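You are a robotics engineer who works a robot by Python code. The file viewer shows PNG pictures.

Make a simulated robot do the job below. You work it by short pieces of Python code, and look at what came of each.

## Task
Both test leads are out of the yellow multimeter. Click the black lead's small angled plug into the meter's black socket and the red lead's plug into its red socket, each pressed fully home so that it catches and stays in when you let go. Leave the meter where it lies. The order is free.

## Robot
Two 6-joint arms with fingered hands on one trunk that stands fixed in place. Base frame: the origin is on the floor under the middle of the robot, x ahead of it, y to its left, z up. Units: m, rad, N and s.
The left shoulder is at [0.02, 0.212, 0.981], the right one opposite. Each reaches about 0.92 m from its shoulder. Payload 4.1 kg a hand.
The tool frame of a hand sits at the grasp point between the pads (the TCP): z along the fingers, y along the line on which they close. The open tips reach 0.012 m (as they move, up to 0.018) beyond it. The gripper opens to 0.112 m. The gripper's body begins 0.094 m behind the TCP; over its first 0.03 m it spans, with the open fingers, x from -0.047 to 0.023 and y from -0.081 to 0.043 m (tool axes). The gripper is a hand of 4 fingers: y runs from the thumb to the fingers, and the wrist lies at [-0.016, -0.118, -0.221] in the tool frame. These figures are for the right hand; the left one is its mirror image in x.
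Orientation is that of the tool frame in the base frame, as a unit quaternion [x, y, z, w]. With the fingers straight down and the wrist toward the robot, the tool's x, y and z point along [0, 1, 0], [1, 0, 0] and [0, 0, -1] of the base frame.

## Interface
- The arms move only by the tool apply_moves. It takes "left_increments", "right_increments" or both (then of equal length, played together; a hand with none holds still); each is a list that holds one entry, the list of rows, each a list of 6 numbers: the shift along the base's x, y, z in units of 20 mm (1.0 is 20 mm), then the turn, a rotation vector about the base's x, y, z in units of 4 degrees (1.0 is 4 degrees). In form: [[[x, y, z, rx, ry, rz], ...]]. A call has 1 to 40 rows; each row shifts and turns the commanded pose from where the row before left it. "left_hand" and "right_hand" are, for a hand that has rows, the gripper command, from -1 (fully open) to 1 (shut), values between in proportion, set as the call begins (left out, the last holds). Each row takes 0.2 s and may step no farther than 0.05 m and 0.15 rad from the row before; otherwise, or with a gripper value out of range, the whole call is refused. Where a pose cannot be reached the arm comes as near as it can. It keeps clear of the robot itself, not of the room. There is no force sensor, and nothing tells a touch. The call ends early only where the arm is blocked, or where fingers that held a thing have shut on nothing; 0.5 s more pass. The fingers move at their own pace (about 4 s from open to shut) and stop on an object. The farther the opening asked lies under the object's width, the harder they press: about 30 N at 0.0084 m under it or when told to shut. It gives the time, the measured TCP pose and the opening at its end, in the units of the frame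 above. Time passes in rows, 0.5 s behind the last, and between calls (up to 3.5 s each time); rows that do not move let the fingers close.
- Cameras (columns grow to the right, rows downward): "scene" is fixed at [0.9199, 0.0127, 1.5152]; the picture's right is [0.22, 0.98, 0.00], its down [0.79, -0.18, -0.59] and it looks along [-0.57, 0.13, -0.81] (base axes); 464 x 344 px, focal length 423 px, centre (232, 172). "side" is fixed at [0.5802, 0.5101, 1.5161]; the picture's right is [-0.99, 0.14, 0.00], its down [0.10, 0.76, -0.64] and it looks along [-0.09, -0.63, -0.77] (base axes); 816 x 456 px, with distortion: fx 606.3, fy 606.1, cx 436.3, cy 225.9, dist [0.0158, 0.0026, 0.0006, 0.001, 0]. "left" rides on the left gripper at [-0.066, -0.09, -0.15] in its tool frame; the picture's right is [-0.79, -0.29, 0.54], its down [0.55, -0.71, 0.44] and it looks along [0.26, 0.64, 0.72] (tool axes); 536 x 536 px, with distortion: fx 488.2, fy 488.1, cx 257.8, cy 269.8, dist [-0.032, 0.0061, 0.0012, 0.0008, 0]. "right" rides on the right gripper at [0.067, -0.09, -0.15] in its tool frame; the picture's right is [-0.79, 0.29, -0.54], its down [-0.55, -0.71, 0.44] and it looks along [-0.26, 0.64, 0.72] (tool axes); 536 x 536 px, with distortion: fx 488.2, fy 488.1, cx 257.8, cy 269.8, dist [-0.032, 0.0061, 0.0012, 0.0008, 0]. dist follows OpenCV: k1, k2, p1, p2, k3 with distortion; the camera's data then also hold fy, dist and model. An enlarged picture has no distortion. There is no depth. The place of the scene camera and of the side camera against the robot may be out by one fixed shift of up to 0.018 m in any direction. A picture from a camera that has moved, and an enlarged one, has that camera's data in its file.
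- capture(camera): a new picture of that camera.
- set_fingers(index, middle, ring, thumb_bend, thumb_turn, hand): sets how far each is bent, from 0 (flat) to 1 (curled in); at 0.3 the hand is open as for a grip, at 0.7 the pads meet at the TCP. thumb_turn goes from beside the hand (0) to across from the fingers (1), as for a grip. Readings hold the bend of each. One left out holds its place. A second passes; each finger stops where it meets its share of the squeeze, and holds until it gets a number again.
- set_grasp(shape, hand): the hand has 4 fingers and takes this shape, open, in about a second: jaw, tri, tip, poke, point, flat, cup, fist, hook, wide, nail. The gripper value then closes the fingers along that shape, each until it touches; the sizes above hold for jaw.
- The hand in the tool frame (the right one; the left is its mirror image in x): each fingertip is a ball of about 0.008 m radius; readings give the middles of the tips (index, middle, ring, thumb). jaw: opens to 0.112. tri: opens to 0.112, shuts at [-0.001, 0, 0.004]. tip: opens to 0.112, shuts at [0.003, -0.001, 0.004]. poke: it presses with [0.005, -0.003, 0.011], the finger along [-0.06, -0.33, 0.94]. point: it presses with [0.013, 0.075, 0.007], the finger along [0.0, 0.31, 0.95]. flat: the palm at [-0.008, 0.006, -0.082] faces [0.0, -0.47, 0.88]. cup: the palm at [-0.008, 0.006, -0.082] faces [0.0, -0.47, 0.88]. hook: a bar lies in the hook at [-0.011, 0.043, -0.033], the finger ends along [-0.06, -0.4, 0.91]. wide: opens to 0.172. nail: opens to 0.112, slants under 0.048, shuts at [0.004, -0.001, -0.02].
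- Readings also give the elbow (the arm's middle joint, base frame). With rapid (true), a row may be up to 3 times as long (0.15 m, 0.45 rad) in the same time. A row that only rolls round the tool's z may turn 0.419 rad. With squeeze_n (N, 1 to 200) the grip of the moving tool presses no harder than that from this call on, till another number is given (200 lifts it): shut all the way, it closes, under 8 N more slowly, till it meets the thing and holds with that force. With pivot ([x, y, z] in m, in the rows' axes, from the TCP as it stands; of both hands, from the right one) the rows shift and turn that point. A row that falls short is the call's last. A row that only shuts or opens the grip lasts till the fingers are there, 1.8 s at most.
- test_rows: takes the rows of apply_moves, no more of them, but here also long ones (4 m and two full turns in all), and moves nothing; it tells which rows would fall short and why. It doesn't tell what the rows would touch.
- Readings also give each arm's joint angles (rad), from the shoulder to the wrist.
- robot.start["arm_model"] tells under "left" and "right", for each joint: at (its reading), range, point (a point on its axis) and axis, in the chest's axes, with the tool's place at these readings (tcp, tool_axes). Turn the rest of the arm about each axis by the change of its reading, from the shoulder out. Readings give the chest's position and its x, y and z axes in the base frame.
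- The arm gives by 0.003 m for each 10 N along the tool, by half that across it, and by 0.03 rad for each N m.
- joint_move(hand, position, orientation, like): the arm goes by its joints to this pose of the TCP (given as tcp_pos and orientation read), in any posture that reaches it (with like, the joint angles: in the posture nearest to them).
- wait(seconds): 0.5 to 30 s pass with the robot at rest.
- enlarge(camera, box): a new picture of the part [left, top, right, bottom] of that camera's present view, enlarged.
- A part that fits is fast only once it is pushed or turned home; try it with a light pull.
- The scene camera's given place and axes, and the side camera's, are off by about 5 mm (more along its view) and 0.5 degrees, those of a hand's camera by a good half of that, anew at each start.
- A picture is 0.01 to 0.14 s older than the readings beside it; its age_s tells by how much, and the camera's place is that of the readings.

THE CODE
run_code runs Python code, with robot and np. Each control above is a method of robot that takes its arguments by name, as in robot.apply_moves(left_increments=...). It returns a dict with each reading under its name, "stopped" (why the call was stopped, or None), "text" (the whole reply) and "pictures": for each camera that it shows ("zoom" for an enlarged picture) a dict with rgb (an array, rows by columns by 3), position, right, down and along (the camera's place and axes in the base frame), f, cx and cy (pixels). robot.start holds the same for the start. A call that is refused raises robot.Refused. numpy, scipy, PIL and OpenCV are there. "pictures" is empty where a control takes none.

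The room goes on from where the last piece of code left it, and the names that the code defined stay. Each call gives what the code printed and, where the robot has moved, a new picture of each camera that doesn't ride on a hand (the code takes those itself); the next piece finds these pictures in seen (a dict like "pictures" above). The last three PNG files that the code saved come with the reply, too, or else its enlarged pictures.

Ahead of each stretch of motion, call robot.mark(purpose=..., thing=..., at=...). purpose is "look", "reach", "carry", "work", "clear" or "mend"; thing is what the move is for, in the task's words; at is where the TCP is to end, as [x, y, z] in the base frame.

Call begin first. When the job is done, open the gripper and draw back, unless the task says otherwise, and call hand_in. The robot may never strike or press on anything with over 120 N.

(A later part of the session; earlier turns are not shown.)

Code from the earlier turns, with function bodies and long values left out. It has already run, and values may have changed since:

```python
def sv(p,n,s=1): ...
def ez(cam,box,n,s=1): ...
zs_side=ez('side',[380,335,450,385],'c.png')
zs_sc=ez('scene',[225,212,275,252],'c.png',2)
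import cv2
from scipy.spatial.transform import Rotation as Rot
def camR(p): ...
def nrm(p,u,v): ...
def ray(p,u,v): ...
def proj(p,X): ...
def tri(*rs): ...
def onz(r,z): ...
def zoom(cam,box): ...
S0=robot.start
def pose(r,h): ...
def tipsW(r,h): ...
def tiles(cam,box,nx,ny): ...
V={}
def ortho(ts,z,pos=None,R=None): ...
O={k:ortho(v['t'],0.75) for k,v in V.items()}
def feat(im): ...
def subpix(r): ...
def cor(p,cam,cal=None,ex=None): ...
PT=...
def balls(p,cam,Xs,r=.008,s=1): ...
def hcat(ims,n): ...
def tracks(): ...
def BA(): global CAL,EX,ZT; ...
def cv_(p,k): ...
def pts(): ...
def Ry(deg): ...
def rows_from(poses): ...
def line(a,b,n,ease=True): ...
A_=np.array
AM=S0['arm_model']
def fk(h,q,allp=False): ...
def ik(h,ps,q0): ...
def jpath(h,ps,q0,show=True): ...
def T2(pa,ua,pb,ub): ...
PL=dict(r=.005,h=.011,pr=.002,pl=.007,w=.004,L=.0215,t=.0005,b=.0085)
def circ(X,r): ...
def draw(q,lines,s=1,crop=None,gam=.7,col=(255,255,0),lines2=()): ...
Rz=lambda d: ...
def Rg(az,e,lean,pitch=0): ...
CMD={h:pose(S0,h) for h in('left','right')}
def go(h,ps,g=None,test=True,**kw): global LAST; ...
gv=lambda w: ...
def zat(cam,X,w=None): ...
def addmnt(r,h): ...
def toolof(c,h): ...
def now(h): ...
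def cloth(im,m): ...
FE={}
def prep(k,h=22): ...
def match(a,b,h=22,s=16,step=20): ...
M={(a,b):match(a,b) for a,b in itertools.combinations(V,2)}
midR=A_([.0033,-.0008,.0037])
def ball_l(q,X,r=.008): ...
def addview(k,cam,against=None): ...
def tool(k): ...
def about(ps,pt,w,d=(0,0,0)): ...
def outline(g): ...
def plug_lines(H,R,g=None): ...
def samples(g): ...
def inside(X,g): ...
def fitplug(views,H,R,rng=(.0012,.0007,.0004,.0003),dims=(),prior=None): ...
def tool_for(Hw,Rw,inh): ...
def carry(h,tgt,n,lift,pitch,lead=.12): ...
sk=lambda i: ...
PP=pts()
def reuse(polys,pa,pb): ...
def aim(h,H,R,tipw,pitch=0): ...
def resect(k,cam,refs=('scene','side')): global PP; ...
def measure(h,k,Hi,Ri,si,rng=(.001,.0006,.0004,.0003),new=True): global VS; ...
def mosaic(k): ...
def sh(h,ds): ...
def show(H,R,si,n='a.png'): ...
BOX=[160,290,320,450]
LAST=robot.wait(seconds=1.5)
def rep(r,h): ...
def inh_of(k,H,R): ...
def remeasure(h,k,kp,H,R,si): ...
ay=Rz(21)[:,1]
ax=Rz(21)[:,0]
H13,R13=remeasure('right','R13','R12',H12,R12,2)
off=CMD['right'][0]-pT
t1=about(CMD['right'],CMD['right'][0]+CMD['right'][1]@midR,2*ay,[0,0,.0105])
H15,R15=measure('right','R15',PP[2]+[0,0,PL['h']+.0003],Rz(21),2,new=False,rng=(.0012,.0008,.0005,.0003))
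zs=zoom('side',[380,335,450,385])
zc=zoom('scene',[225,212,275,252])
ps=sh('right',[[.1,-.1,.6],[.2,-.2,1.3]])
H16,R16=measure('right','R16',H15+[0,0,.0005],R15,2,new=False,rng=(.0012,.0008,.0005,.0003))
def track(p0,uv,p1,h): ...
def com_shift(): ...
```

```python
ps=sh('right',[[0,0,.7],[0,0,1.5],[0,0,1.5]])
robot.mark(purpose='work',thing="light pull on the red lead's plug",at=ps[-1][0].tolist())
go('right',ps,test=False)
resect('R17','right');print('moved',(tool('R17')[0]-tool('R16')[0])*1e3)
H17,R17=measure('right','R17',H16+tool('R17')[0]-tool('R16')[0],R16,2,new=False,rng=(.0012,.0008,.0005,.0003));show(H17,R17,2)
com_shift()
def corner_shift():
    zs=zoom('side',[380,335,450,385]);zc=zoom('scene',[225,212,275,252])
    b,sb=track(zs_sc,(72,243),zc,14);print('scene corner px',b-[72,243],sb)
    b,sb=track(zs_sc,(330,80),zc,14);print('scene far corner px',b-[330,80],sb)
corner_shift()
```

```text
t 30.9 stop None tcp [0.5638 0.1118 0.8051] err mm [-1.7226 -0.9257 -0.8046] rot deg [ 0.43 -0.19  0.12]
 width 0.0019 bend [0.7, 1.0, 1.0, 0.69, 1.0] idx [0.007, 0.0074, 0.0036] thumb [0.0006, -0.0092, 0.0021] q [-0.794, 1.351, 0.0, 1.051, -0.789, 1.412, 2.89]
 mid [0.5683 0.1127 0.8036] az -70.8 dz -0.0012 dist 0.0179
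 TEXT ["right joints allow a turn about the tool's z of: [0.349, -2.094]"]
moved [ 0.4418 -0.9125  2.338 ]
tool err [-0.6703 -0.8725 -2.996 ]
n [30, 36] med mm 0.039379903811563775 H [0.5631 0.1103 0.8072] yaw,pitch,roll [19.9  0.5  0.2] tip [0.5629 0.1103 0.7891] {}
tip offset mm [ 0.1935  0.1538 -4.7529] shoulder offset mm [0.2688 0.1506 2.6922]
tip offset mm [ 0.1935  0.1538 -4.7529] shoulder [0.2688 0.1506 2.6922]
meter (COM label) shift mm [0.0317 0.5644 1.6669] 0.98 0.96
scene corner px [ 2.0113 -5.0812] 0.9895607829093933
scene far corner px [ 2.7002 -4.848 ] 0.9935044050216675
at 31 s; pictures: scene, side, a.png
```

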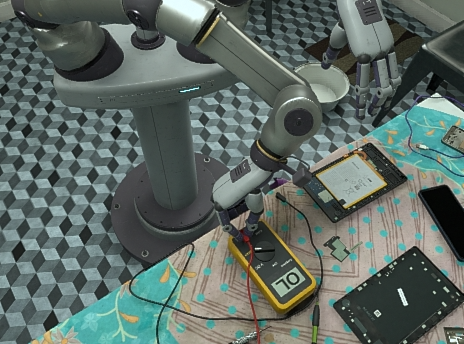

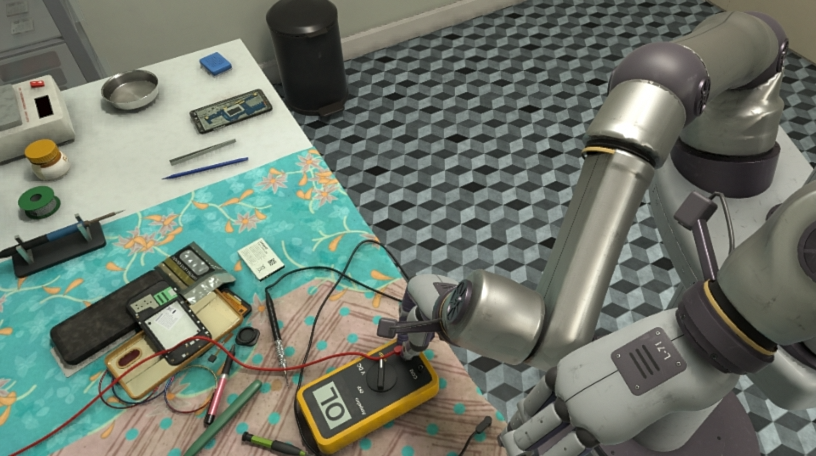

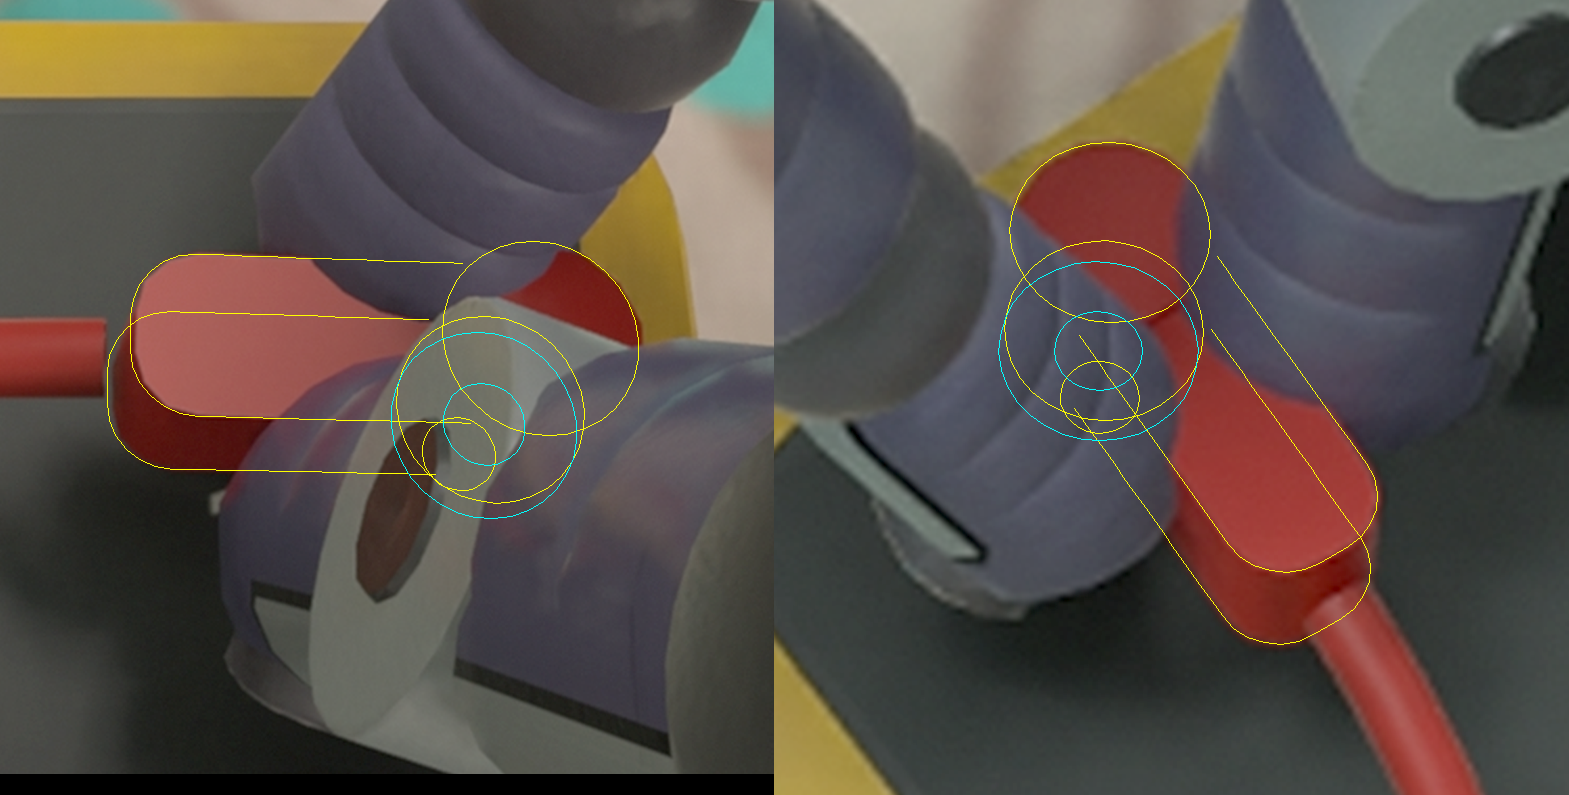

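```python
ps=sh('right',[[0,0,-1.2],[0,0,-2.5],[0,0,-3.5]])
robot.mark(purpose='clear',thing="red lead's plug",at=ps[-1][0].tolist())
go('right',ps,test=False)
go('right',[CMD['right']]*2,gv(.022),test=False);print(LAST['right_fingertips'])
com_shift()
hcat([draw(zoom('right',BOX),[],1.3),draw(zoom('scene',[225,212,275,252]),[],2)],'a.png')
eL=A_([-.0085,.0225,.0010]);midL=midR*[-1,1,1]
Gb=PP[1]+Rz(35)@[.0065,0,-.0045]
for lean in(-25,-15,0,12):
    print('lean',lean)
    R=Rg(-55,eL,lean)
    ps=line(CMD['left'],(Gb-R@midL,R),6,0)
    for s in np.linspace(0,1,7):ps.append(((Gb+[0,0,.06])*(1-s)+s*(PP[3]+[0,.005,.02]),Rg(-55+66*s,eL,lean)))
    jpath('left',ps,S0['left_joint angles'])
```

```text
t 31.6 stop None tcp [0.5633 0.1105 0.8019] err mm [-2.2226 -2.2257 -0.5046] rot deg [ 0.31 -0.3   0.1 ]
 width 0.0019 bend [0.7, 1.0, 1.0, 0.69, 1.0] idx [0.007, 0.0074, 0.0036] thumb [0.0006, -0.0092, 0.0021] q [-0.792, 1.353, 0.0, 1.054, -0.791, 1.407, 2.894]
 mid [0.5678 0.1114 0.8004] az -70.8 dz -0.0012 dist 0.0179
 TEXT ["right joints allow a turn about the tool's z of: [0.349, -2.094]"]
t 33.1 stop None tcp [0.5633 0.1105 0.8014] err mm [-2.2226 -2.2257 -1.0046] rot deg [ 0.31 -0.18  0.1 ]
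 width 0.0241 bend [0.63, 0.91, 0.94, 0.62, 1.0] idx [0.0081, 0.0178, 0.0044] thumb [-0.0001, -0.0203, 0.0031] q [-0.792, 1.354, 0.0, 1.054, -0.791, 1.407, 2.894]
 mid [0.5683 0.1118 0.7991] az -80.2 dz -0.0026 dist 0.039
 TEXT ["right joints allow a turn about the tool's z of: [0.349, -2.094]"]
[[0.0081, 0.0178, 0.0044], [-0.0112, -0.0159, -0.0364], [-0.0272, -0.0223, -0.0461], [-0.0001, -0.0203, 0.0031]]
meter (COM label) shift mm [-0.0557  0.3134  0.0024] 0.98 0.5
lean -25
[0.4295 0.3193 1.0045] 12 [-0.05 -0.06  2.33 -1.18  0.47  1.12] 0.0 
[0.4384 0.3022 0.9648] 4 [ 0.02  0.03  2.34 -1.11  0.3   0.97] 0.0 
[0.4473 0.285  0.9252] -4 [ 0.05  0.14  2.3  -0.82  0.18  0.6 ] 0.0 
[0.4562 0.2679 0.8855] -11 [ 0.05  0.28  2.12 -0.09  0.24 -0.19] 0.0 
[0.465  0.2508 0.8459] -19 [ 0.11  0.43  1.96  0.32  0.35 -0.7 ] 0.0 
[0.4739 0.2337 0.8062] -27 [ 0.16  0.58  1.83  0.49  0.48 -0.97] 0.0 
[0.4828 0.2165 0.7665] -35 [ 0.19  0.73  1.69  0.55  0.61 -1.12] 0.0 
[0.4794 0.2134 0.8246] -35 [ 0.14  0.61  1.71  0.48  0.67 -0.99] 0.0 
[0.4912 0.202  0.8228] -24 [ 0.11  0.59  1.78  0.53  0.5  -0.87] 0.0 
[0.503  0.1905 0.821 ] -13 [ 0.07  0.58  1.85  0.56  0.32 -0.72] 0.0 
[0.5148 0.1791 0.8192] -2 [ 0.    0.58  1.93  0.5   0.12 -0.46] 0.0 
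[0.5266 0.1676 0.8174] 9 [-0.04  0.59  1.99  0.62 -0.07 -0.39] 0.0108 
[0.5384 0.1561 0.8156] 20 [-0.01  0.62  1.88  1.59 -0.15 -1.24] 0.0 
[0.5503 0.1447 0.8138] 31 [-0.11  0.65  1.87  1.45 -0.33 -0.86] 0.0 
lean -15
[0.4295 0.3193 1.0045] 12 [-0.05 -0.06  2.33 -1.18  0.47  1.12] 0.0 
[0.4383 0.3021 0.965 ] 4 [ 0.04  0.02  2.37 -1.27  0.28  1.1 ] 0.0 
[0.4472 0.285  0.9254] -4 [ 0.15  0.11  2.4  -1.54  0.1   1.22] 0.0 
[0.456  0.2678 0.8859] -11 [ 0.09  0.24  2.33 -0.91  0.04  0.55] 0.0044 
[0.4648 0.2506 0.8464] -19 [ 0.16  0.36  2.33 -1.14 -0.09  0.64] 0.0 
[0.4736 0.2335 0.8068] -27 [ 0.23  0.49  2.28 -1.42 -0.2   0.76] 0.0 
[0.4825 0.2163 0.7673] -34 [ 0.29  0.63  2.19 -1.67 -0.28  0.86] 0.0 
[0.4794 0.2134 0.8246] -34 [ 0.3   0.51  2.15 -2.14 -0.33  1.33] 0.0 
[0.4912 0.202  0.8228] -23 [ 0.15  0.5   2.25 -1.38 -0.18  0.87] 0.0 
[0.503  0.1905 0.821 ] -12 [-0.03  0.53  2.13 -0.21 -0.05  0.03] 0.0 
[0.5148 0.1791 0.8192] -1 [ 0.19  0.56  2.03  2.71  0.05 -2.93] 0.0053 
[0.5266 0.1676 0.8174] 10 [ 0.13  0.57  2.21  3.47  0.3  -3.47] 0.0 LIM
[0.5384 0.1561 0.8156] 21 [ 0.02  0.6   2.25  3.78  0.46 -3.51] 0.0 LIM
[0.5503 0.1447 0.8138] 32 [-0.09  0.65  2.24  4.03  0.59 -3.48] 0.0 LIM
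lean 0
[0.4295 0.3193 1.0045] 12 [-0.05 -0.06  2.33 -1.18  0.47  1.12] 0.0 
[0.4382 0.3021 0.9651] 4 [ 0.06  0.01  2.41 -1.51  0.27  1.29] 0.0 
[0.4469 0.2848 0.9258] -4 [ 0.27  0.11  2.39 -2.4   0.09  1.93] 0.0 
[0.4556 0.2676 0.8864] -11 [ 0.3   0.24  2.24 -3.28  0.01  2.67] 0.0123 LIM
[0.4644 0.2503 0.847 ] -19 [ 0.04  0.36  2.18 -5.81 -0.05  5.32] 0.0091 LIM
[0.4731 0.2331 0.8077] -27 [ 0.12  0.49  2.03 -5.23  0.09  4.56] 0.0 LIM
[0.4818 0.2158 0.7683] -34 [ 0.18  0.61  1.95 -5.    0.18  4.18] 0.0 LIM
[0.4794 0.2134 0.8246] -34 [ 0.05  0.48  2.01 -5.53  0.15  4.83] 0.0 LIM
[0.4912 0.202  0.8228] -23 [-0.04  0.49  2.08 -5.65 -0.06  5.16] 0.0026 LIM
[0.503  0.1905 0.821 ] -12 [-0.04  0.53  1.99 -4.98 -0.16  4.64] 0.0 LIM
[0.5148 0.1791 0.8192] -1 [-0.12  0.57  1.97 -4.97 -0.33  4.84] 0.0 LIM
[0.5266 0.1676 0.8174] 10 [-0.18  0.63  1.92 -4.85 -0.49  4.93] 0.0 LIM
[0.5384 0.1561 0.8156] 21 [-0.24  0.69  1.84 -4.73 -0.63  5.  ] 0.0 LIM
[0.5503 0.1447 0.8138] 32 [-0.28  0.76  1.74 -4.6  -0.78  5.06] 0.0 LIM
lean 12
[0.4295 0.3193 1.0045] 12 [-0.05 -0.06  2.33 -1.18  0.47  1.12] 0.0 
[0.4381 0.302  0.9652] 4 [ 0.09  0.    2.44 -1.69  0.28  1.43] 0.0 
[0.4467 0.2846 0.926 ] -4 [ 0.27  0.1   2.41 -2.62  0.15  2.11] 0.0 
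[0.4553 0.2673 0.8867] -12 [ 0.32  0.22  2.31 -3.32  0.15  2.65] 0.0 LIM
[0.4639 0.25   0.8475] -19 [ 0.33  0.35  2.28 -3.57  0.24  2.76] 0.0 LIM
[0.4725 0.2327 0.8082] -27 [ 0.34  0.48  2.25 -3.67  0.34  2.72] 0.0 LIM
[0.4811 0.2153 0.7689] -35 [ 0.34  0.61  2.21 -3.75  0.41  2.66] 0.0 LIM
[0.4794 0.2134 0.8246] -35 [ 0.25  0.46  2.15 -4.    0.23  3.  ] 0.0 LIM
[0.4912 0.202  0.8228] -24 [ 0.21  0.49  2.32 -3.24  0.44  2.42] 0.0 LIM
[0.503  0.1905 0.821 ] -13 [ 0.1   0.54  2.39 -2.86  0.62  2.32] 0.0 
[0.5148 0.1791 0.8192] -2 [-0.03  0.59  2.39 -2.55  0.75  2.31] 0.0 
[0.5266 0.1676 0.8174] 9 [-0.16  0.65  2.34 -2.26  0.84  2.33] 0.0 
[0.5384 0.1561 0.8156] 20 [-0.27  0.72  2.25 -1.99  0.92  2.34] 0.0 
[0.5503 0.1447 0.8138] 31 [-0.35  0.8   2.11 -1.72  0.99  2.32] 0.0
at 33 s; pictures: scene, side, a.png
```

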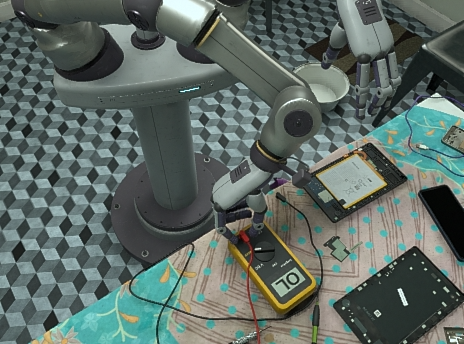

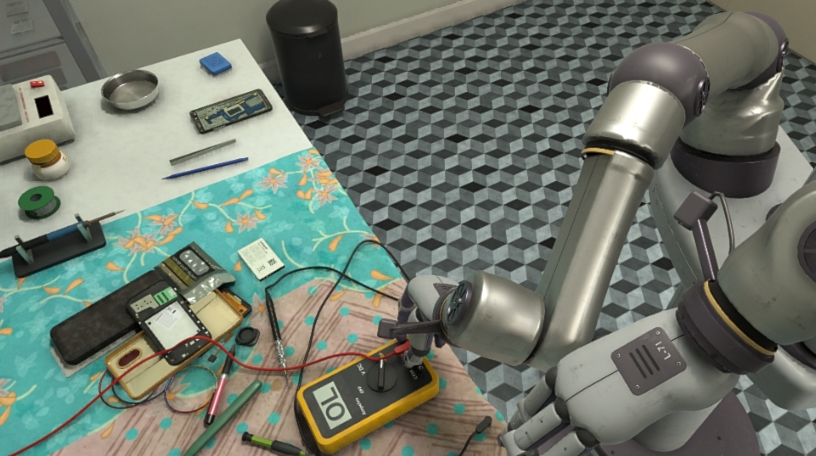

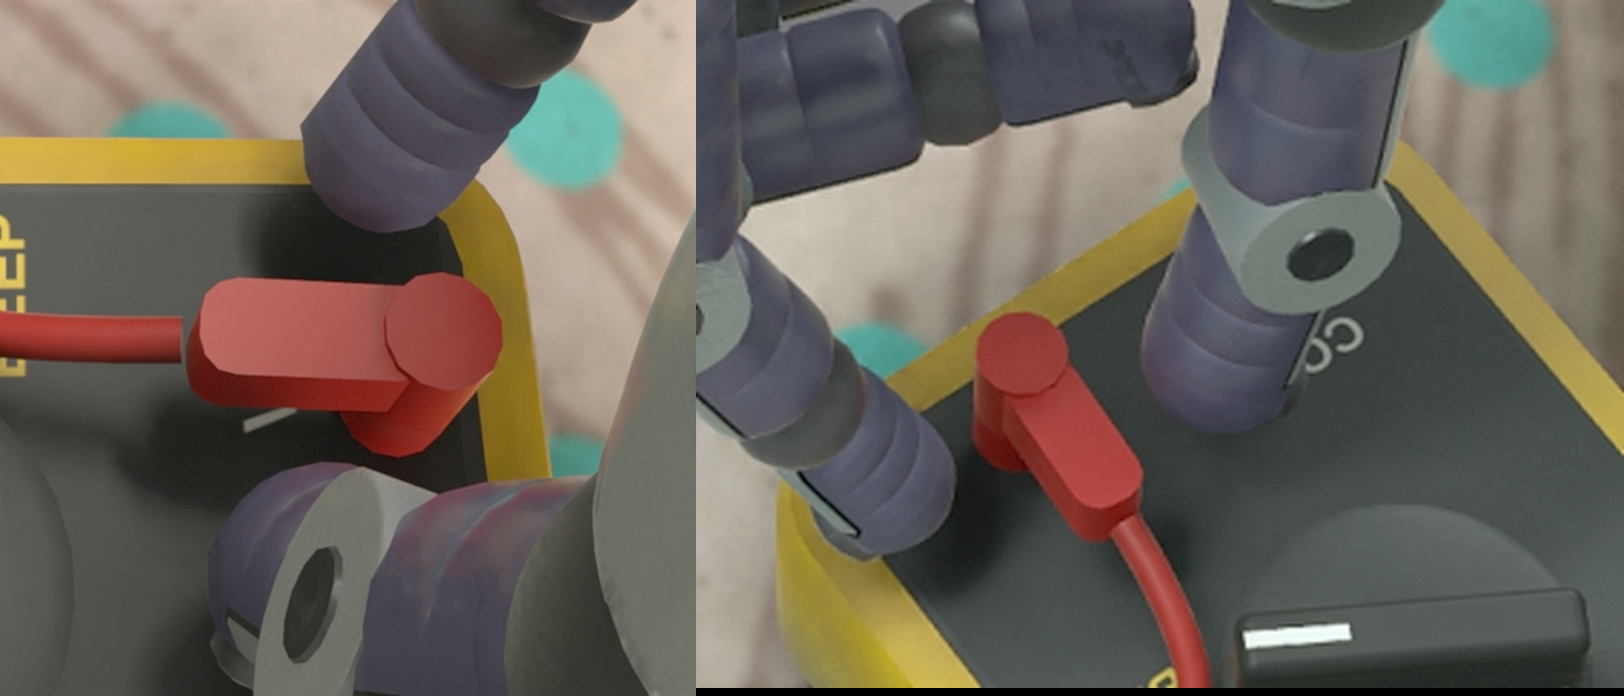

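```python
sm=lambda t:(lambda u:u*u*(3-2*u))(np.clip(t,0,1))
def away(h,tgt,n,lead=.2):
    a=CMD[h];w=Rot.from_matrix(tgt[1]@a[1].T).as_rotvec();ps=[]
    for t in np.linspace(0,1,n+1):
        s=sm((t-lead)/(1-lead));p=a[0]+(tgt[0]-a[0])*s;p[2]=a[0][2]+(tgt[0][2]-a[0][2])*sm(t/.8)
        ps.append((p,Rot.from_rotvec(w*s).as_matrix()@a[1]))
    return ps
ps=away('right',(A_([.55,-.14,.97]),Ry(-35)),16)
jpath('right',ps[::2],LAST['right_joint angles'])
robot.mark(purpose='clear',thing="red lead's plug",at=ps[-1][0].tolist())
go('right',ps)
zs=zoom('side',[380,335,450,385]);zc=zoom('scene',[225,212,275,252])
Hr,Rr,_=fitplug([(cor(zs,'side'),[]),(cor(zc,'scene'),[])],PP[2]+[-.0003,.0006,PL['h']],Rz(20),rng=(.0008,.0005,.0003))
d=com_shift();print('red shoulder vs socket mm',(Hr-Rr[:,2]*PL['h']-PP[2]-d)*1e3)
hcat([draw(zs,[],1),draw(zc,[],2)],'a.png')
R=Rg(-55,eL,15);Gb=PP[1]+Rz(35)@[.0065,0,-.0045];hov=(Gb+[0,0,.035]-R@midL,R)
qh,e=ik('left',hov,[.2,.5,0,2.2,-.6,-.4,-.5]);print(qh,e)
ps=[(Gb-R@midL,R)]+[((Gb+[0,0,.06])*(1-s)+s*(PP[3]+[0,.005,.02]),Rg(-55+66*s,eL,15)) for s in np.linspace(0,1,7)]
jpath('left',ps,qh);
```

```text
[0.5655 0.1127 0.8024] -93 [-0.79  1.37  1.01 -0.79  1.43  2.87] 0.0 
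[0.5655 0.1127 0.8134] -93 [-0.8   1.36  1.   -0.78  1.45  2.86] 0.0 
[0.5653 0.1099 0.8413] -92 [-0.81  1.32  1.   -0.78  1.48  2.82] 0.0 
[0.5636 0.0817 0.8784] -86 [-0.79  1.17  1.19 -0.82  1.43  2.74] 0.0 
[0.5606 0.0328 0.917 ] -74 [-0.75  0.97  1.44 -0.91  1.33  2.58] 0.0 
[ 0.557  -0.0255  0.9494] -61 [-0.68  0.78  1.66 -1.02  1.21  2.36] 0.0 
[ 0.5536 -0.0814  0.9681] -48 [-0.59  0.63  1.81 -1.12  1.09  2.13] 0.0 
[ 0.551  -0.1234  0.97  ] -39 [-0.51  0.53  1.91 -1.2   0.98  1.95] 0.0 
[ 0.55 -0.14  0.97] -35 [-0.47  0.5   1.94 -1.22  0.94  1.88] 0.0 
t 36.7 stop None tcp [ 0.5469 -0.1418  0.9693] err mm [-3.1 -1.8 -0.7] rot deg [ 0.   -0.    0.18]
 width 0.024 bend [0.63, 0.91, 0.94, 0.62, 1.0] idx [0.0081, 0.0178, 0.0044] thumb [-0.0001, -0.0203, 0.0031] q [-0.466, 0.496, 0.0, 1.958, -1.23, 0.93, 1.888]
 mid [ 0.5482 -0.1378  0.9656] az -22.7 dz -0.0013 dist 0.039
 TEXT ["right joints allow a turn about the tool's z of: [1.571, -0.873]"]
n [114, 112] med mm 0.03384630153970589 H [0.5626 0.1104 0.8048] yaw,pitch,roll [19.1 -0.1  0.1] tip [0.5626 0.1104 0.7866] {}
meter (COM label) shift mm [-0.0877  0.2848 -0.0014] 0.99 0.98
red shoulder vs socket mm [ 0.008  -0.0598  0.2358]
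[-0.0478  0.5136  0.      2.3613  0.0662 -0.4734 -0.8434] 2.2652666696091737e-16
[0.4809 0.2152 0.7691] -35 [-0.01  0.61  2.38  0.01 -0.59 -0.82] 0.0 
[0.4794 0.2134 0.8246] -35 [-0.07  0.46  2.35  0.12 -0.4  -0.88] 0.0 
[0.4912 0.202  0.8228] -24 [-0.16  0.51  2.25  0.55 -0.46 -1.08] 0.0 
[0.503  0.1905 0.821 ] -13 [-0.22  0.57  2.16  0.88 -0.55 -1.21] 0.0 
[0.5148 0.1791 0.8192] -2 [-0.28  0.63  2.05  1.14 -0.66 -1.27] 0.0 
[0.5266 0.1676 0.8174] 9 [-0.32  0.71  1.93  1.36 -0.78 -1.31] 0.0 
[0.5384 0.1561 0.8156] 20 [-0.35  0.78  1.79  1.55 -0.9  -1.34] 0.0 
[0.5503 0.1447 0.8138] 31 [-0.37  0.87  1.63  1.71 -1.04 -1.35] 0.0
at 37 s; pictures: scene, side, a.png
```

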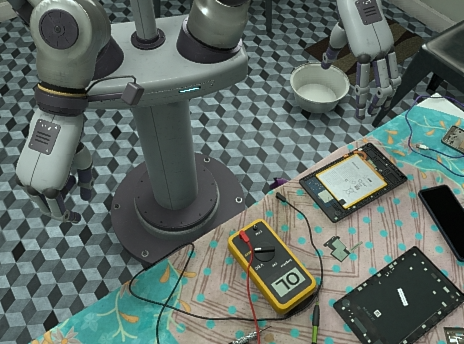

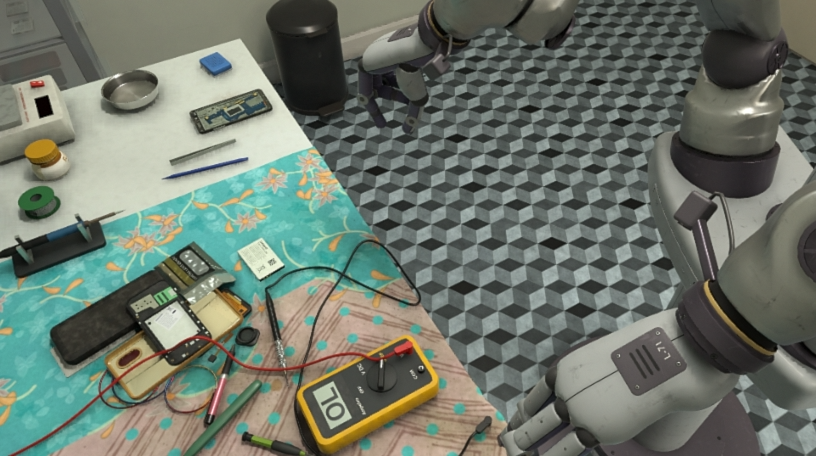

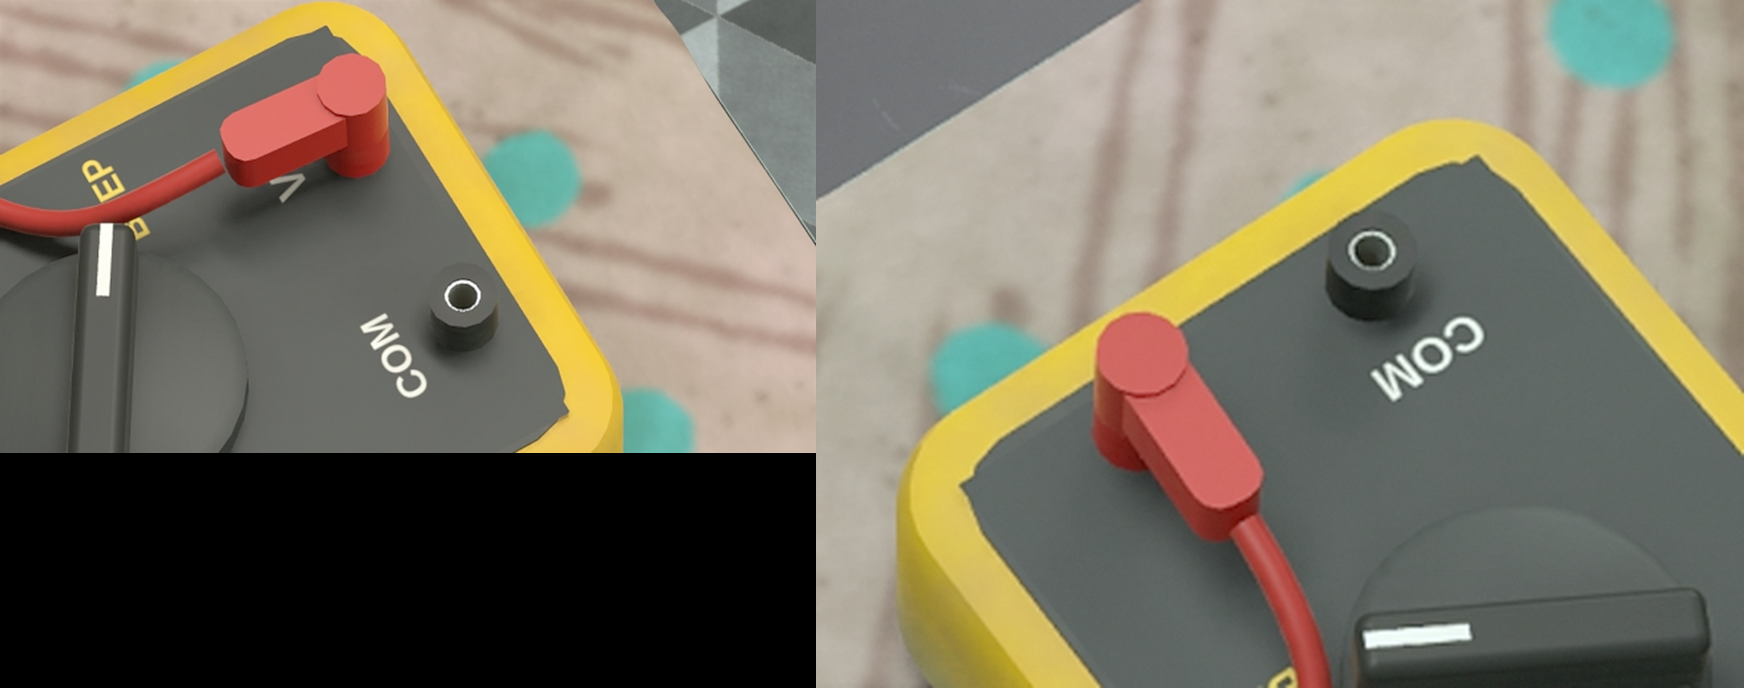

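```python
for k in('R7','R10','R11','R12','R13','R14','R15','R16','R17'):
    V.pop(k);O.pop(k);FE.pop(k)
    for kk in [m for m in M if k in m]:M.pop(kk)
a,_=track(zs_side,(462,293),zs,24);b,_=track(zs_sc,(277,125),zc,15)
print(a,b)
PT[3]=[('side',zs,a[0]+.5,a[1]+.5),('scene',zc,b[0]+.2,b[1]+.7)];zs_ref,zc_ref=zs,zc
BA();PP=pts()
zb_side2=zoom('side',[450,405,510,445]);zb_sc2=zoom('scene',[258,178,308,218])
Hb,Rb,_=fitplug([(cor(zb_side2,'side'),[]),(cor(zb_sc2,'scene'),[])],PP[1],Rz(35),rng=(.0006,.0004,.0003))
Gb=Hb+Rz(35)@[.0062,0,-.0047];R=Rg(-55,eL,15);hov=(Gb+[0,0,.03]-R@midL,R)
qh,e=ik('left',hov,qh);q0=A_(AM['left']['at'])
ps=[fk('left',q0+(qh-q0)*sm(t)) for t in np.linspace(0,1,17)]
d0=CMD['left'][0]-ps[0][0];ps=[(p+d0*(1-t),R_) for (p,R_),t in zip(ps,np.linspace(0,1,17))]
for p,R_ in ps:print(p,R_[:,2])
psL=ps
print(robot.test_rows(left_increments=[rows_from(ps)])['text'])
ps2=[(Gb-R@midL,R)]+[((Gb+[0,0,.06])*(1-s)+s*(PP[3]+[0,.005,.02]),Rg(-55+66*s,eL,15)) for s in np.linspace(0,1,10)]
print(robot.test_rows(left_increments=[rows_from(ps+ps2)])['text'])
```

```text
[462.8742 294.8065] [278.1693 124.439 ]
scene [-0.0062  0.0008  0.0042 -0.0059  0.0065 -0.0047] [0.0009 0.0012 0.0017 0.0008 0.0014 0.0017]
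side [ 0.0014 -0.0022  0.0069  0.0048 -0.0031 -0.    ] [0.0011 0.001  0.0018 0.0005 0.0014 0.0016]
left [-0.0025 -0.0008  0.0018  0.0016 -0.0019  0.0028] [0.0012 0.0009 0.0013 0.0021 0.002  0.0022]
right [-0.0001  0.0012  0.0068 -0.0034 -0.006  -0.0003] [0.0006 0.0007 0.0011 0.0011 0.0013 0.0017]
shift [-0.0023 -0.0052 -0.003 ] table 0.7514229494017122 0.0013387156225580037 prior chi2 38.997413012048966 123
{'L0': array([-0.0003, -0.0001,  0.0001,  0.0004, -0.0005,  0.0007]), 'R0': array([0.0001, 0.0001, 0.0004, 0.0004, 0.0001, 0.0005]), 'R1': array([ 0.0003, -0.0003, -0.0007,  0.0006, -0.0006, -0.0011]), 'R2': array([-0.0001,  0.0003,  0.001 , -0.0006, -0.0006,  0.0002]), 'R3': array([-0.0006,  0.0002, -0.0001,  0.0002, -0.0011, -0.0012]), 'R4': array([ 0.0005, -0.0001, -0.0002, -0.0003,  0.0005, -0.0004]), 'R5': array([ 0.0004,  0.0006,  0.0002, -0.0006,  0.0006, -0.0012]), 'R6': array([-0.0002,  0.    , -0.0001, -0.001 , -0.    ,  0.0023]), 'R8': array([ 0.0004, -0.0001, -0.0007, -0.0007, -0.0004,  0.0001]), 'R9': array([-0.0008, -0.0006,  0.0005,  0.001 ,  0.    ,  0.0007])}
n 986 ray mm [0.0299 0.1039] dz [-0.0004 -0.      0.0015] floor [-0.  0.] [0.0001 0.0001]
(array([ 0.6397, -0.0103,  0.7692]), [0.0002, 0.0002])
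(array([0.4739, 0.2097, 0.7691]), [0.0001, 0.0001])
(array([0.5626, 0.1102, 0.7938]), [0.0, 0.0])
(array([0.5501, 0.14  , 0.7938]), [0.0, 0.0])
(array([ 0.6135, -0.0248,  0.7903]), [0.0, 0.0])
(array([ 0.6397, -0.0102,  0.7695]), [0.0, 0.0])
n [113, 123] med mm 0.0254388007433243 H [0.4739 0.2097 0.7694] yaw,pitch,roll [35.1 -0.8  0.4] tip [0.4741 0.21   0.7513] {}
[0.4295 0.3193 1.0045] [-0.0001 -0.0002 -1.    ]
[0.4297 0.3163 1.0014] [-0.0065 -0.004  -1.    ]
[0.4303 0.3078 0.9927] [-0.0229 -0.0144 -0.9996]
[0.4313 0.2951 0.9799] [-0.0437 -0.0294 -0.9986]
[0.4329 0.2793 0.9645] [-0.0622 -0.0471 -0.9969]
[0.4352 0.2619 0.9476] [-0.0724 -0.0657 -0.9952]
[0.4387 0.2445 0.9302] [-0.0696 -0.0834 -0.9941]
[0.4436 0.2284 0.9128] [-0.052  -0.0976 -0.9939]
[0.4497 0.2152 0.8954] [-0.0201 -0.1048 -0.9943]
[0.4567 0.2057 0.8783] [ 0.0226 -0.1014 -0.9946]
[0.4637 0.2004 0.8614] [ 0.0709 -0.0844 -0.9939]
[0.47   0.1992 0.8453] [ 0.1189 -0.0538 -0.9914]
[0.4748 0.2013 0.8304] [ 0.1613 -0.0128 -0.9868]
[0.478  0.2054 0.8177] [ 0.1947  0.0324 -0.9803]
[0.4797 0.2101 0.8077] [ 0.2178  0.0738 -0.9732]
[0.4804 0.2137 0.8014] [ 0.2312  0.1033 -0.9674]
[0.4806 0.2151 0.7992] [ 0.2357  0.1143 -0.9651]
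every row is in reach
left fingertips at the last pose, as now bent (base frame): [[0.526, 0.169, 0.802], [0.539, 0.187, 0.807], [0.551, 0.205, 0.816], [0.43, 0.252, 0.79]]
every row is in reach
left fingertips at the last pose, as now bent (base frame): [[0.61, 0.167, 0.816], [0.599, 0.187, 0.822], [0.587, 0.205, 0.831], [0.496, 0.113, 0.805]]
at 37 s; pictures: scene, side, 325_zoom.png, 326_zoom.png
```

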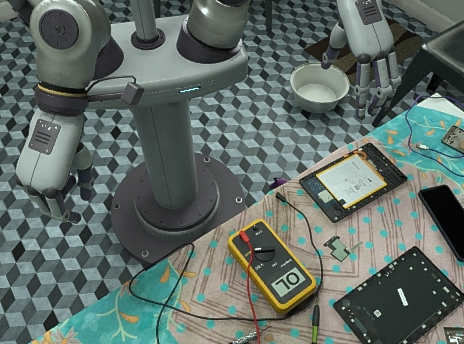

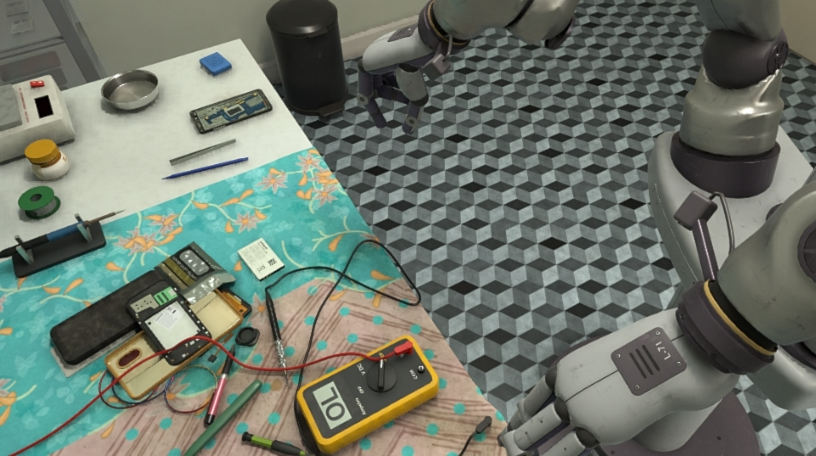

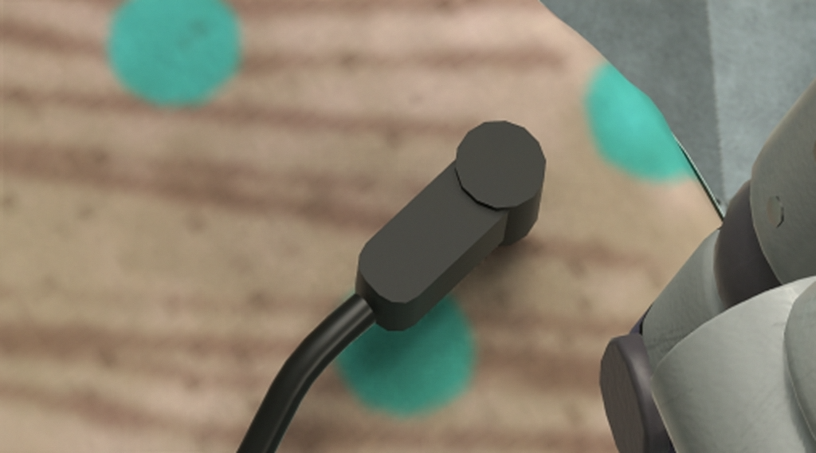

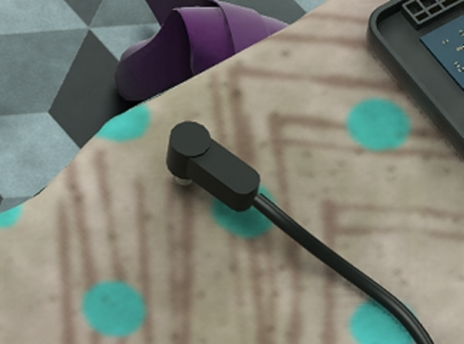

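```python
robot.mark(purpose='reach',thing="black lead's plug",at=(Gb-R@midL).tolist())
LAST=robot.set_grasp(shape='tip',hand='left')
go('left',psL,gv(.018));print(LAST['left_fingertips'])
```

```text
t 41.3 stop None tcp [0.481  0.2154 0.7995] err mm [0.4294 0.3282 0.3332] rot deg [ 0.19 -0.03 -0.16]
 width 0.0182 bend [0.64, 0.91, 0.94, 0.64, 1.0] idx [-0.0067, 0.0159, 0.004] thumb [0.0001, -0.0178, 0.0032] q [-0.045, 0.524, 0.0, 2.363, 0.063, -0.485, -0.843]
 mid [0.4793 0.2137 0.7951] az -46.5 dz 0.002 dist 0.0344
 TEXT ["left joints allow a turn about the tool's z of: [0.349, -4.014]"]
[[-0.0067, 0.0159, 0.004], [0.011, -0.0158, -0.034], [0.0271, -0.0209, -0.0451], [0.0001, -0.0178, 0.0032]]
at 41 s; pictures: scene, side
```

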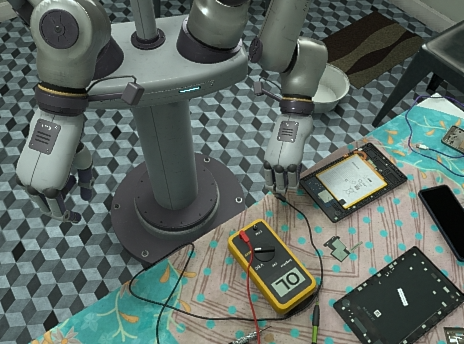

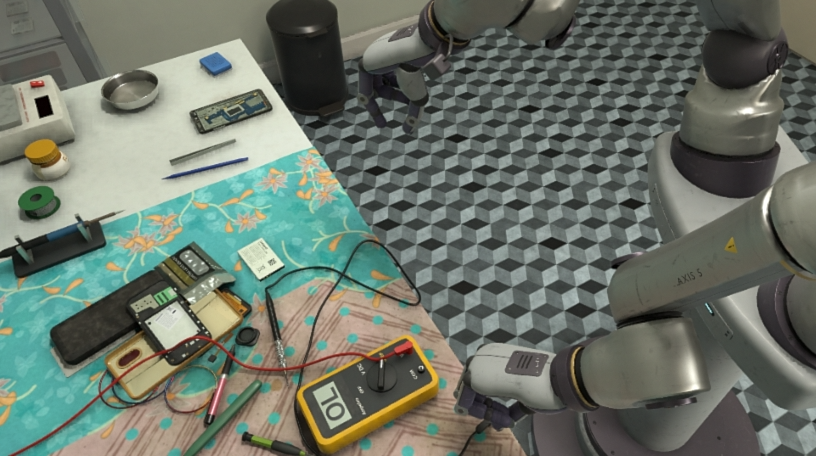

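```python
rl1=now('left')
addview('L1','left');BA();PP=pts()
Hb,Rb,_=fitplug([(cor(zb_side2,'side'),[]),(cor(zb_sc2,'scene'),[])],PP[1],Rz(35),rng=(.0006,.0004,.0003))
pT,RT=tool('L1');print('tool err',(pT-CMD['left'][0])*1e3);T=pT+A_(LAST['left_fingertips'])@RT.T
print('tips in plug frame',(T[[0,3]]-Hb)@Rb)
sv(robot.capture(camera='left')['pictures']['left'],'a.png',1.5)
zl1=zat('left',Gb+[0,0,.012],3.5);zc1=zat('scene',Gb+[0,0,.02],7);zd1=zat('side',Gb+[0,0,.02],8)
q=cv_(zl1,'L1');draw(q,plug_lines(Hb,Rb),2,lines2=[ball_l(q,T[0]),ball_l(q,T[3])]).save('b.png')
hcat([draw(q,plug_lines(Hb,Rb),s,lines2=[ball_l(q,T[0]),ball_l(q,T[3])]) for q,s in((cor(zc1,'scene'),2),(cor(zd1,'side'),1))],'c.png')
```

```text
t 41.3 stop None tcp [0.4811 0.2155 0.7978] err mm [ 0.5368  0.4716 -1.3734] rot deg [ 0.14 -0.02 -0.03]
 width 0.0182 bend [0.64, 0.91, 0.94, 0.64, 1.0] idx [-0.0067, 0.0159, 0.004] thumb [0.0001, -0.0178, 0.0032] q [-0.045, 0.524, 0.0, 2.363, 0.063, -0.485, -0.843]
 mid [0.4794 0.2138 0.7934] az -46.3 dz 0.002 dist 0.0344
 TEXT ["left joints allow a turn about the tool's z of: [0.349, -4.014]"]
{'scene': 20, 'side': 30, 'L0': 1, 'R0': 10, 'R1': 9, 'R2': 6, 'R3': 3, 'R4': 1, 'R5': 9, 'R6': 40, 'R8': 40, 'R9': 45}
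scene [-0.0064  0.001   0.0039 -0.0056  0.0067 -0.0046] [0.0008 0.0011 0.0017 0.0007 0.0012 0.0015]
side [ 0.0013 -0.0022  0.0066  0.0048 -0.0029  0.    ] [0.001  0.0009 0.0018 0.0005 0.0012 0.0014]
left [-0.0031 -0.0011  0.0013  0.0015 -0.0017  0.003 ] [0.001  0.0007 0.0011 0.0017 0.0016 0.0017]
right [-0.0002  0.0012  0.0068 -0.0035 -0.006  -0.0001] [0.0006 0.0007 0.0011 0.001  0.0012 0.0015]
shift [-0.0021 -0.0053 -0.003 ] table 0.751208397155861 0.0012026965540334025 prior chi2 40.373354651132786 129
{'L0': array([-0.0001,  0.0001,  0.0005,  0.0002, -0.0004,  0.0007]), 'R0': array([0.0001, 0.0001, 0.0003, 0.0004, 0.0001, 0.0005]), 'R1': array([ 0.0003, -0.0003, -0.0007,  0.0006, -0.0007, -0.001 ]), 'R2': array([-0.0001,  0.0003,  0.001 , -0.0006, -0.0007,  0.0003]), 'R3': array([-0.0006,  0.0002, -0.0001,  0.0002, -0.0012, -0.0011]), 'R4': array([ 0.0005, -0.0001, -0.0002, -0.0002,  0.0006, -0.0004]), 'R5': array([ 0.0004,  0.0006,  0.0003, -0.0006,  0.0007, -0.0013]), 'R6': array([-0.0002,  0.    , -0.0001, -0.001 ,  0.    ,  0.0022]), 'R8': array([ 0.0004, -0.0001, -0.0007, -0.0007, -0.0004,  0.0001]), 'R9': array([-0.0008, -0.0006,  0.0005,  0.001 ,  0.0001,  0.0007]), 'L1': array([-0.0003, -0.0002, -0.0004,  0.0001, -0.0001,  0.    ])}
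n 1138 ray mm [0.0299 0.1024] dz [-0.0004 -0.      0.0012] floor [-0.  0.] [0.0001 0.0001]
(array([ 0.6397, -0.0103,  0.769 ]), [0.0002, 0.0002])
(array([0.4738, 0.2098, 0.7691]), [0.0001, 0.0001])
(array([0.5626, 0.1102, 0.7937]), [0.0, 0.0])
(array([0.55  , 0.1401, 0.7936]), [0.0, 0.0])
(array([ 0.6135, -0.0249,  0.7902]), [0.0, 0.0])
(array([ 0.6397, -0.0102,  0.7693]), [0.0, 0.0])
n [112, 122] med mm 0.023461027829409058 H [0.4739 0.2098 0.7693] yaw,pitch,roll [35.1 -0.8  0.4] tip [0.474  0.2101 0.7512] {}
tool err [ 0.4322  0.3954 -0.799 ]
tips in plug frame [[ 0.0096 -0.0167  0.0256]
 [ 0.0045  0.0172  0.0235]]
at 41 s; pictures: a.png, b.png, c.png
```

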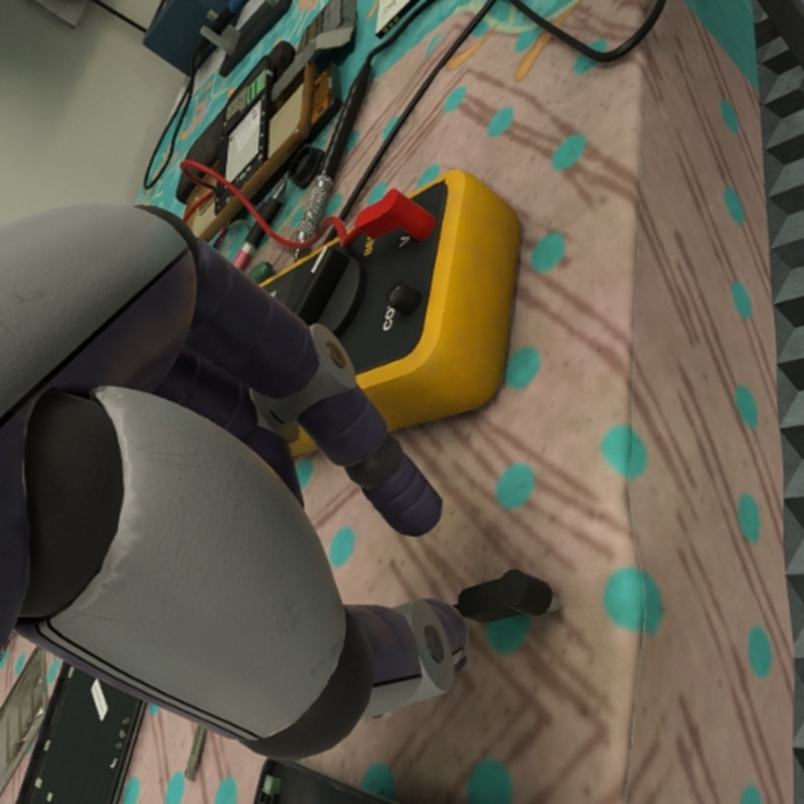

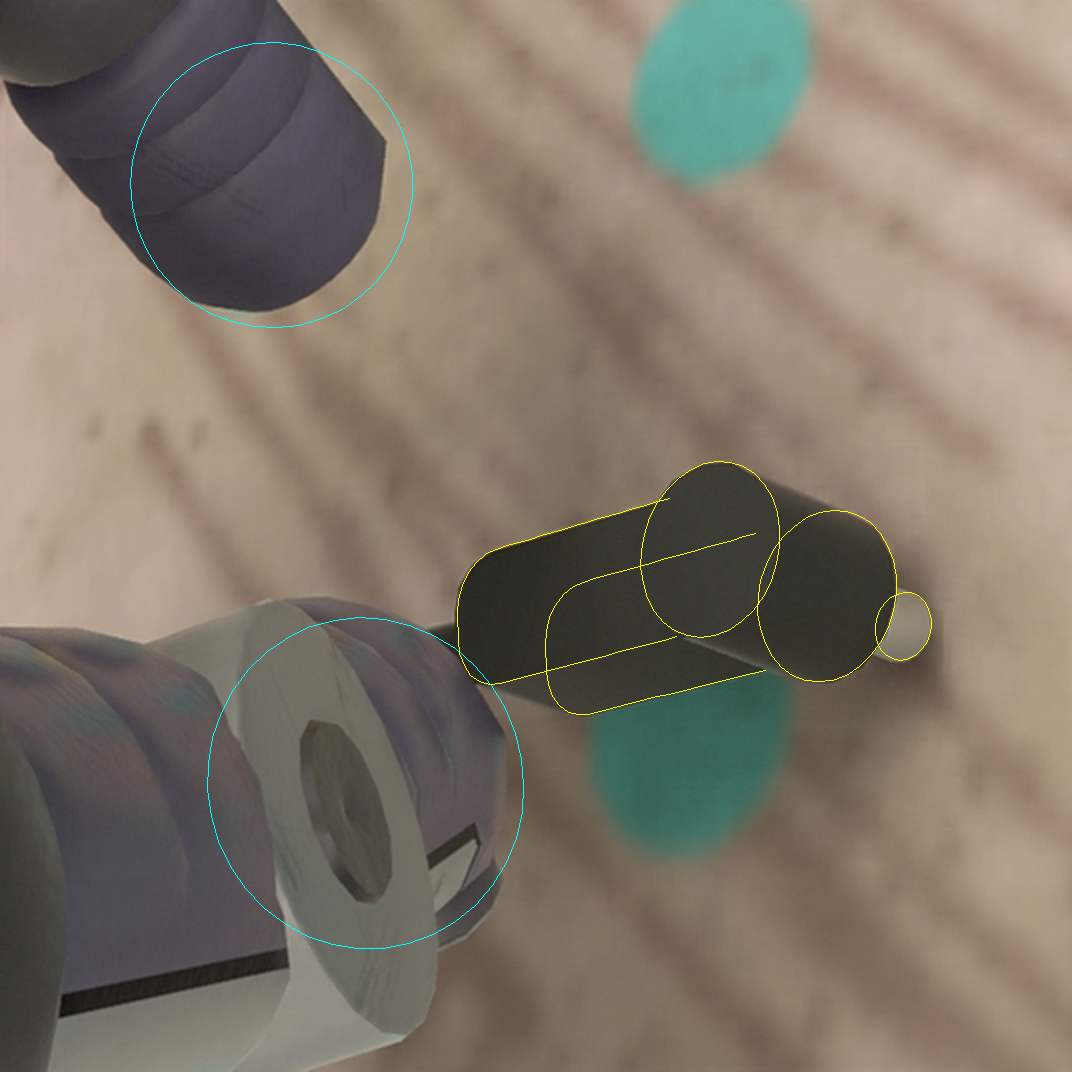

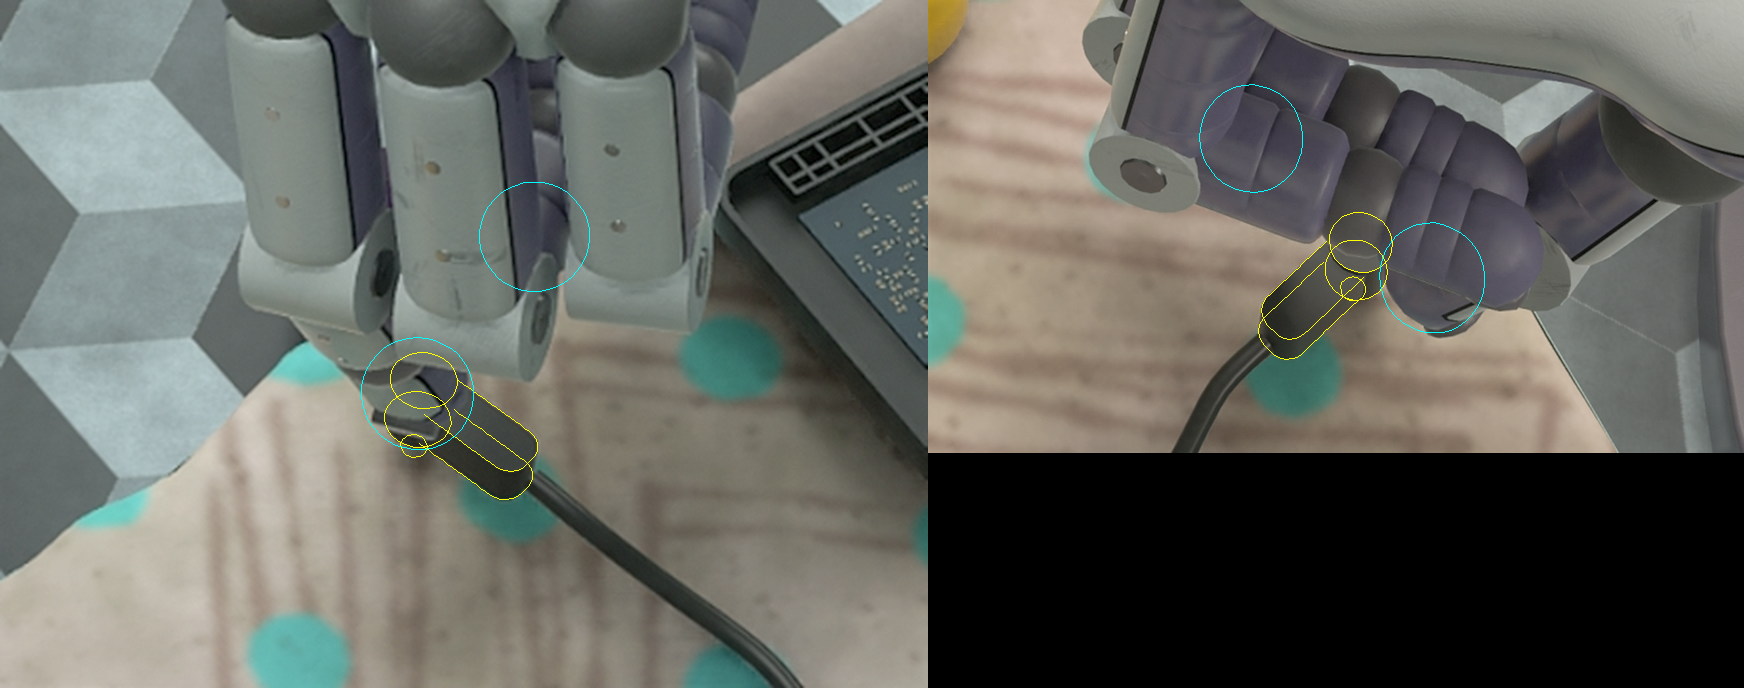

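```python
Gb=Hb+Rz(35)@[.0061,0,-.0041];R=CMD['left'][1];off=CMD['left'][0]-pT
tgt=(Gb-R@midL+off,R)
robot.mark(purpose='reach',thing="black lead's plug",at=tgt[0].tolist())
go('left',line(CMD['left'],tgt,6));print(LAST['left_fingertips'])
resect('L2','left')
pT,RT=tool('L2');print('tool err',(pT-CMD['left'][0])*1e3);T=pT+A_(LAST['left_fingertips'])@RT.T
Hb,Rb,_=fitplug([(cor(zb_side2,'side'),[]),(cor(zb_sc2,'scene'),[])],PP[1],Rz(35),rng=(.0006,.0004,.0003))
print('tips in plug frame',(T[[0,3]]-Hb)@Rb,'closed mid',(pT+RT@midL-Hb)@Rb)
zl2=zat('left',Gb,3.5);q=cv_(zl2,'L2');draw(q,plug_lines(Hb,Rb),2,lines2=[ball_l(q,T[0]),ball_l(q,T[3])]).save('b.png')
```

```text
t 42.7 stop None tcp [0.4799 0.2142 0.7707] err mm [-0.107  -0.5328  0.2308] rot deg [ 0.13  0.07 -0.06]
 width 0.0182 bend [0.64, 0.91, 0.94, 0.64, 1.0] idx [-0.0067, 0.0159, 0.004] thumb [0.0001, -0.0178, 0.0032] q [-0.017, 0.606, 0.0, 2.379, 0.019, -0.581, -0.824]
 mid [0.4782 0.2125 0.7663] az -46.3 dz 0.0019 dist 0.0344
 TEXT ["left joints allow a turn about the tool's z of: [0.524, -4.014]"]
[[-0.0067, 0.0159, 0.004], [0.011, -0.0158, -0.034], [0.0271, -0.0209, -0.0451], [0.0001, -0.0178, 0.0032]]
tool err [0.5002 0.1045 0.1406]
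n [113, 123] med mm 0.02948395335256139 H [0.4739 0.2095 0.7697] yaw,pitch,roll [35.1 -0.8  0.4] tip [0.474  0.2098 0.7515] {}
tips in plug frame [[ 0.0086 -0.0169 -0.0025]
 [ 0.0035  0.0171 -0.0045]] closed mid [ 0.0061 -0.     -0.0036]
at 43 s; pictures: scene, side, b.png
```

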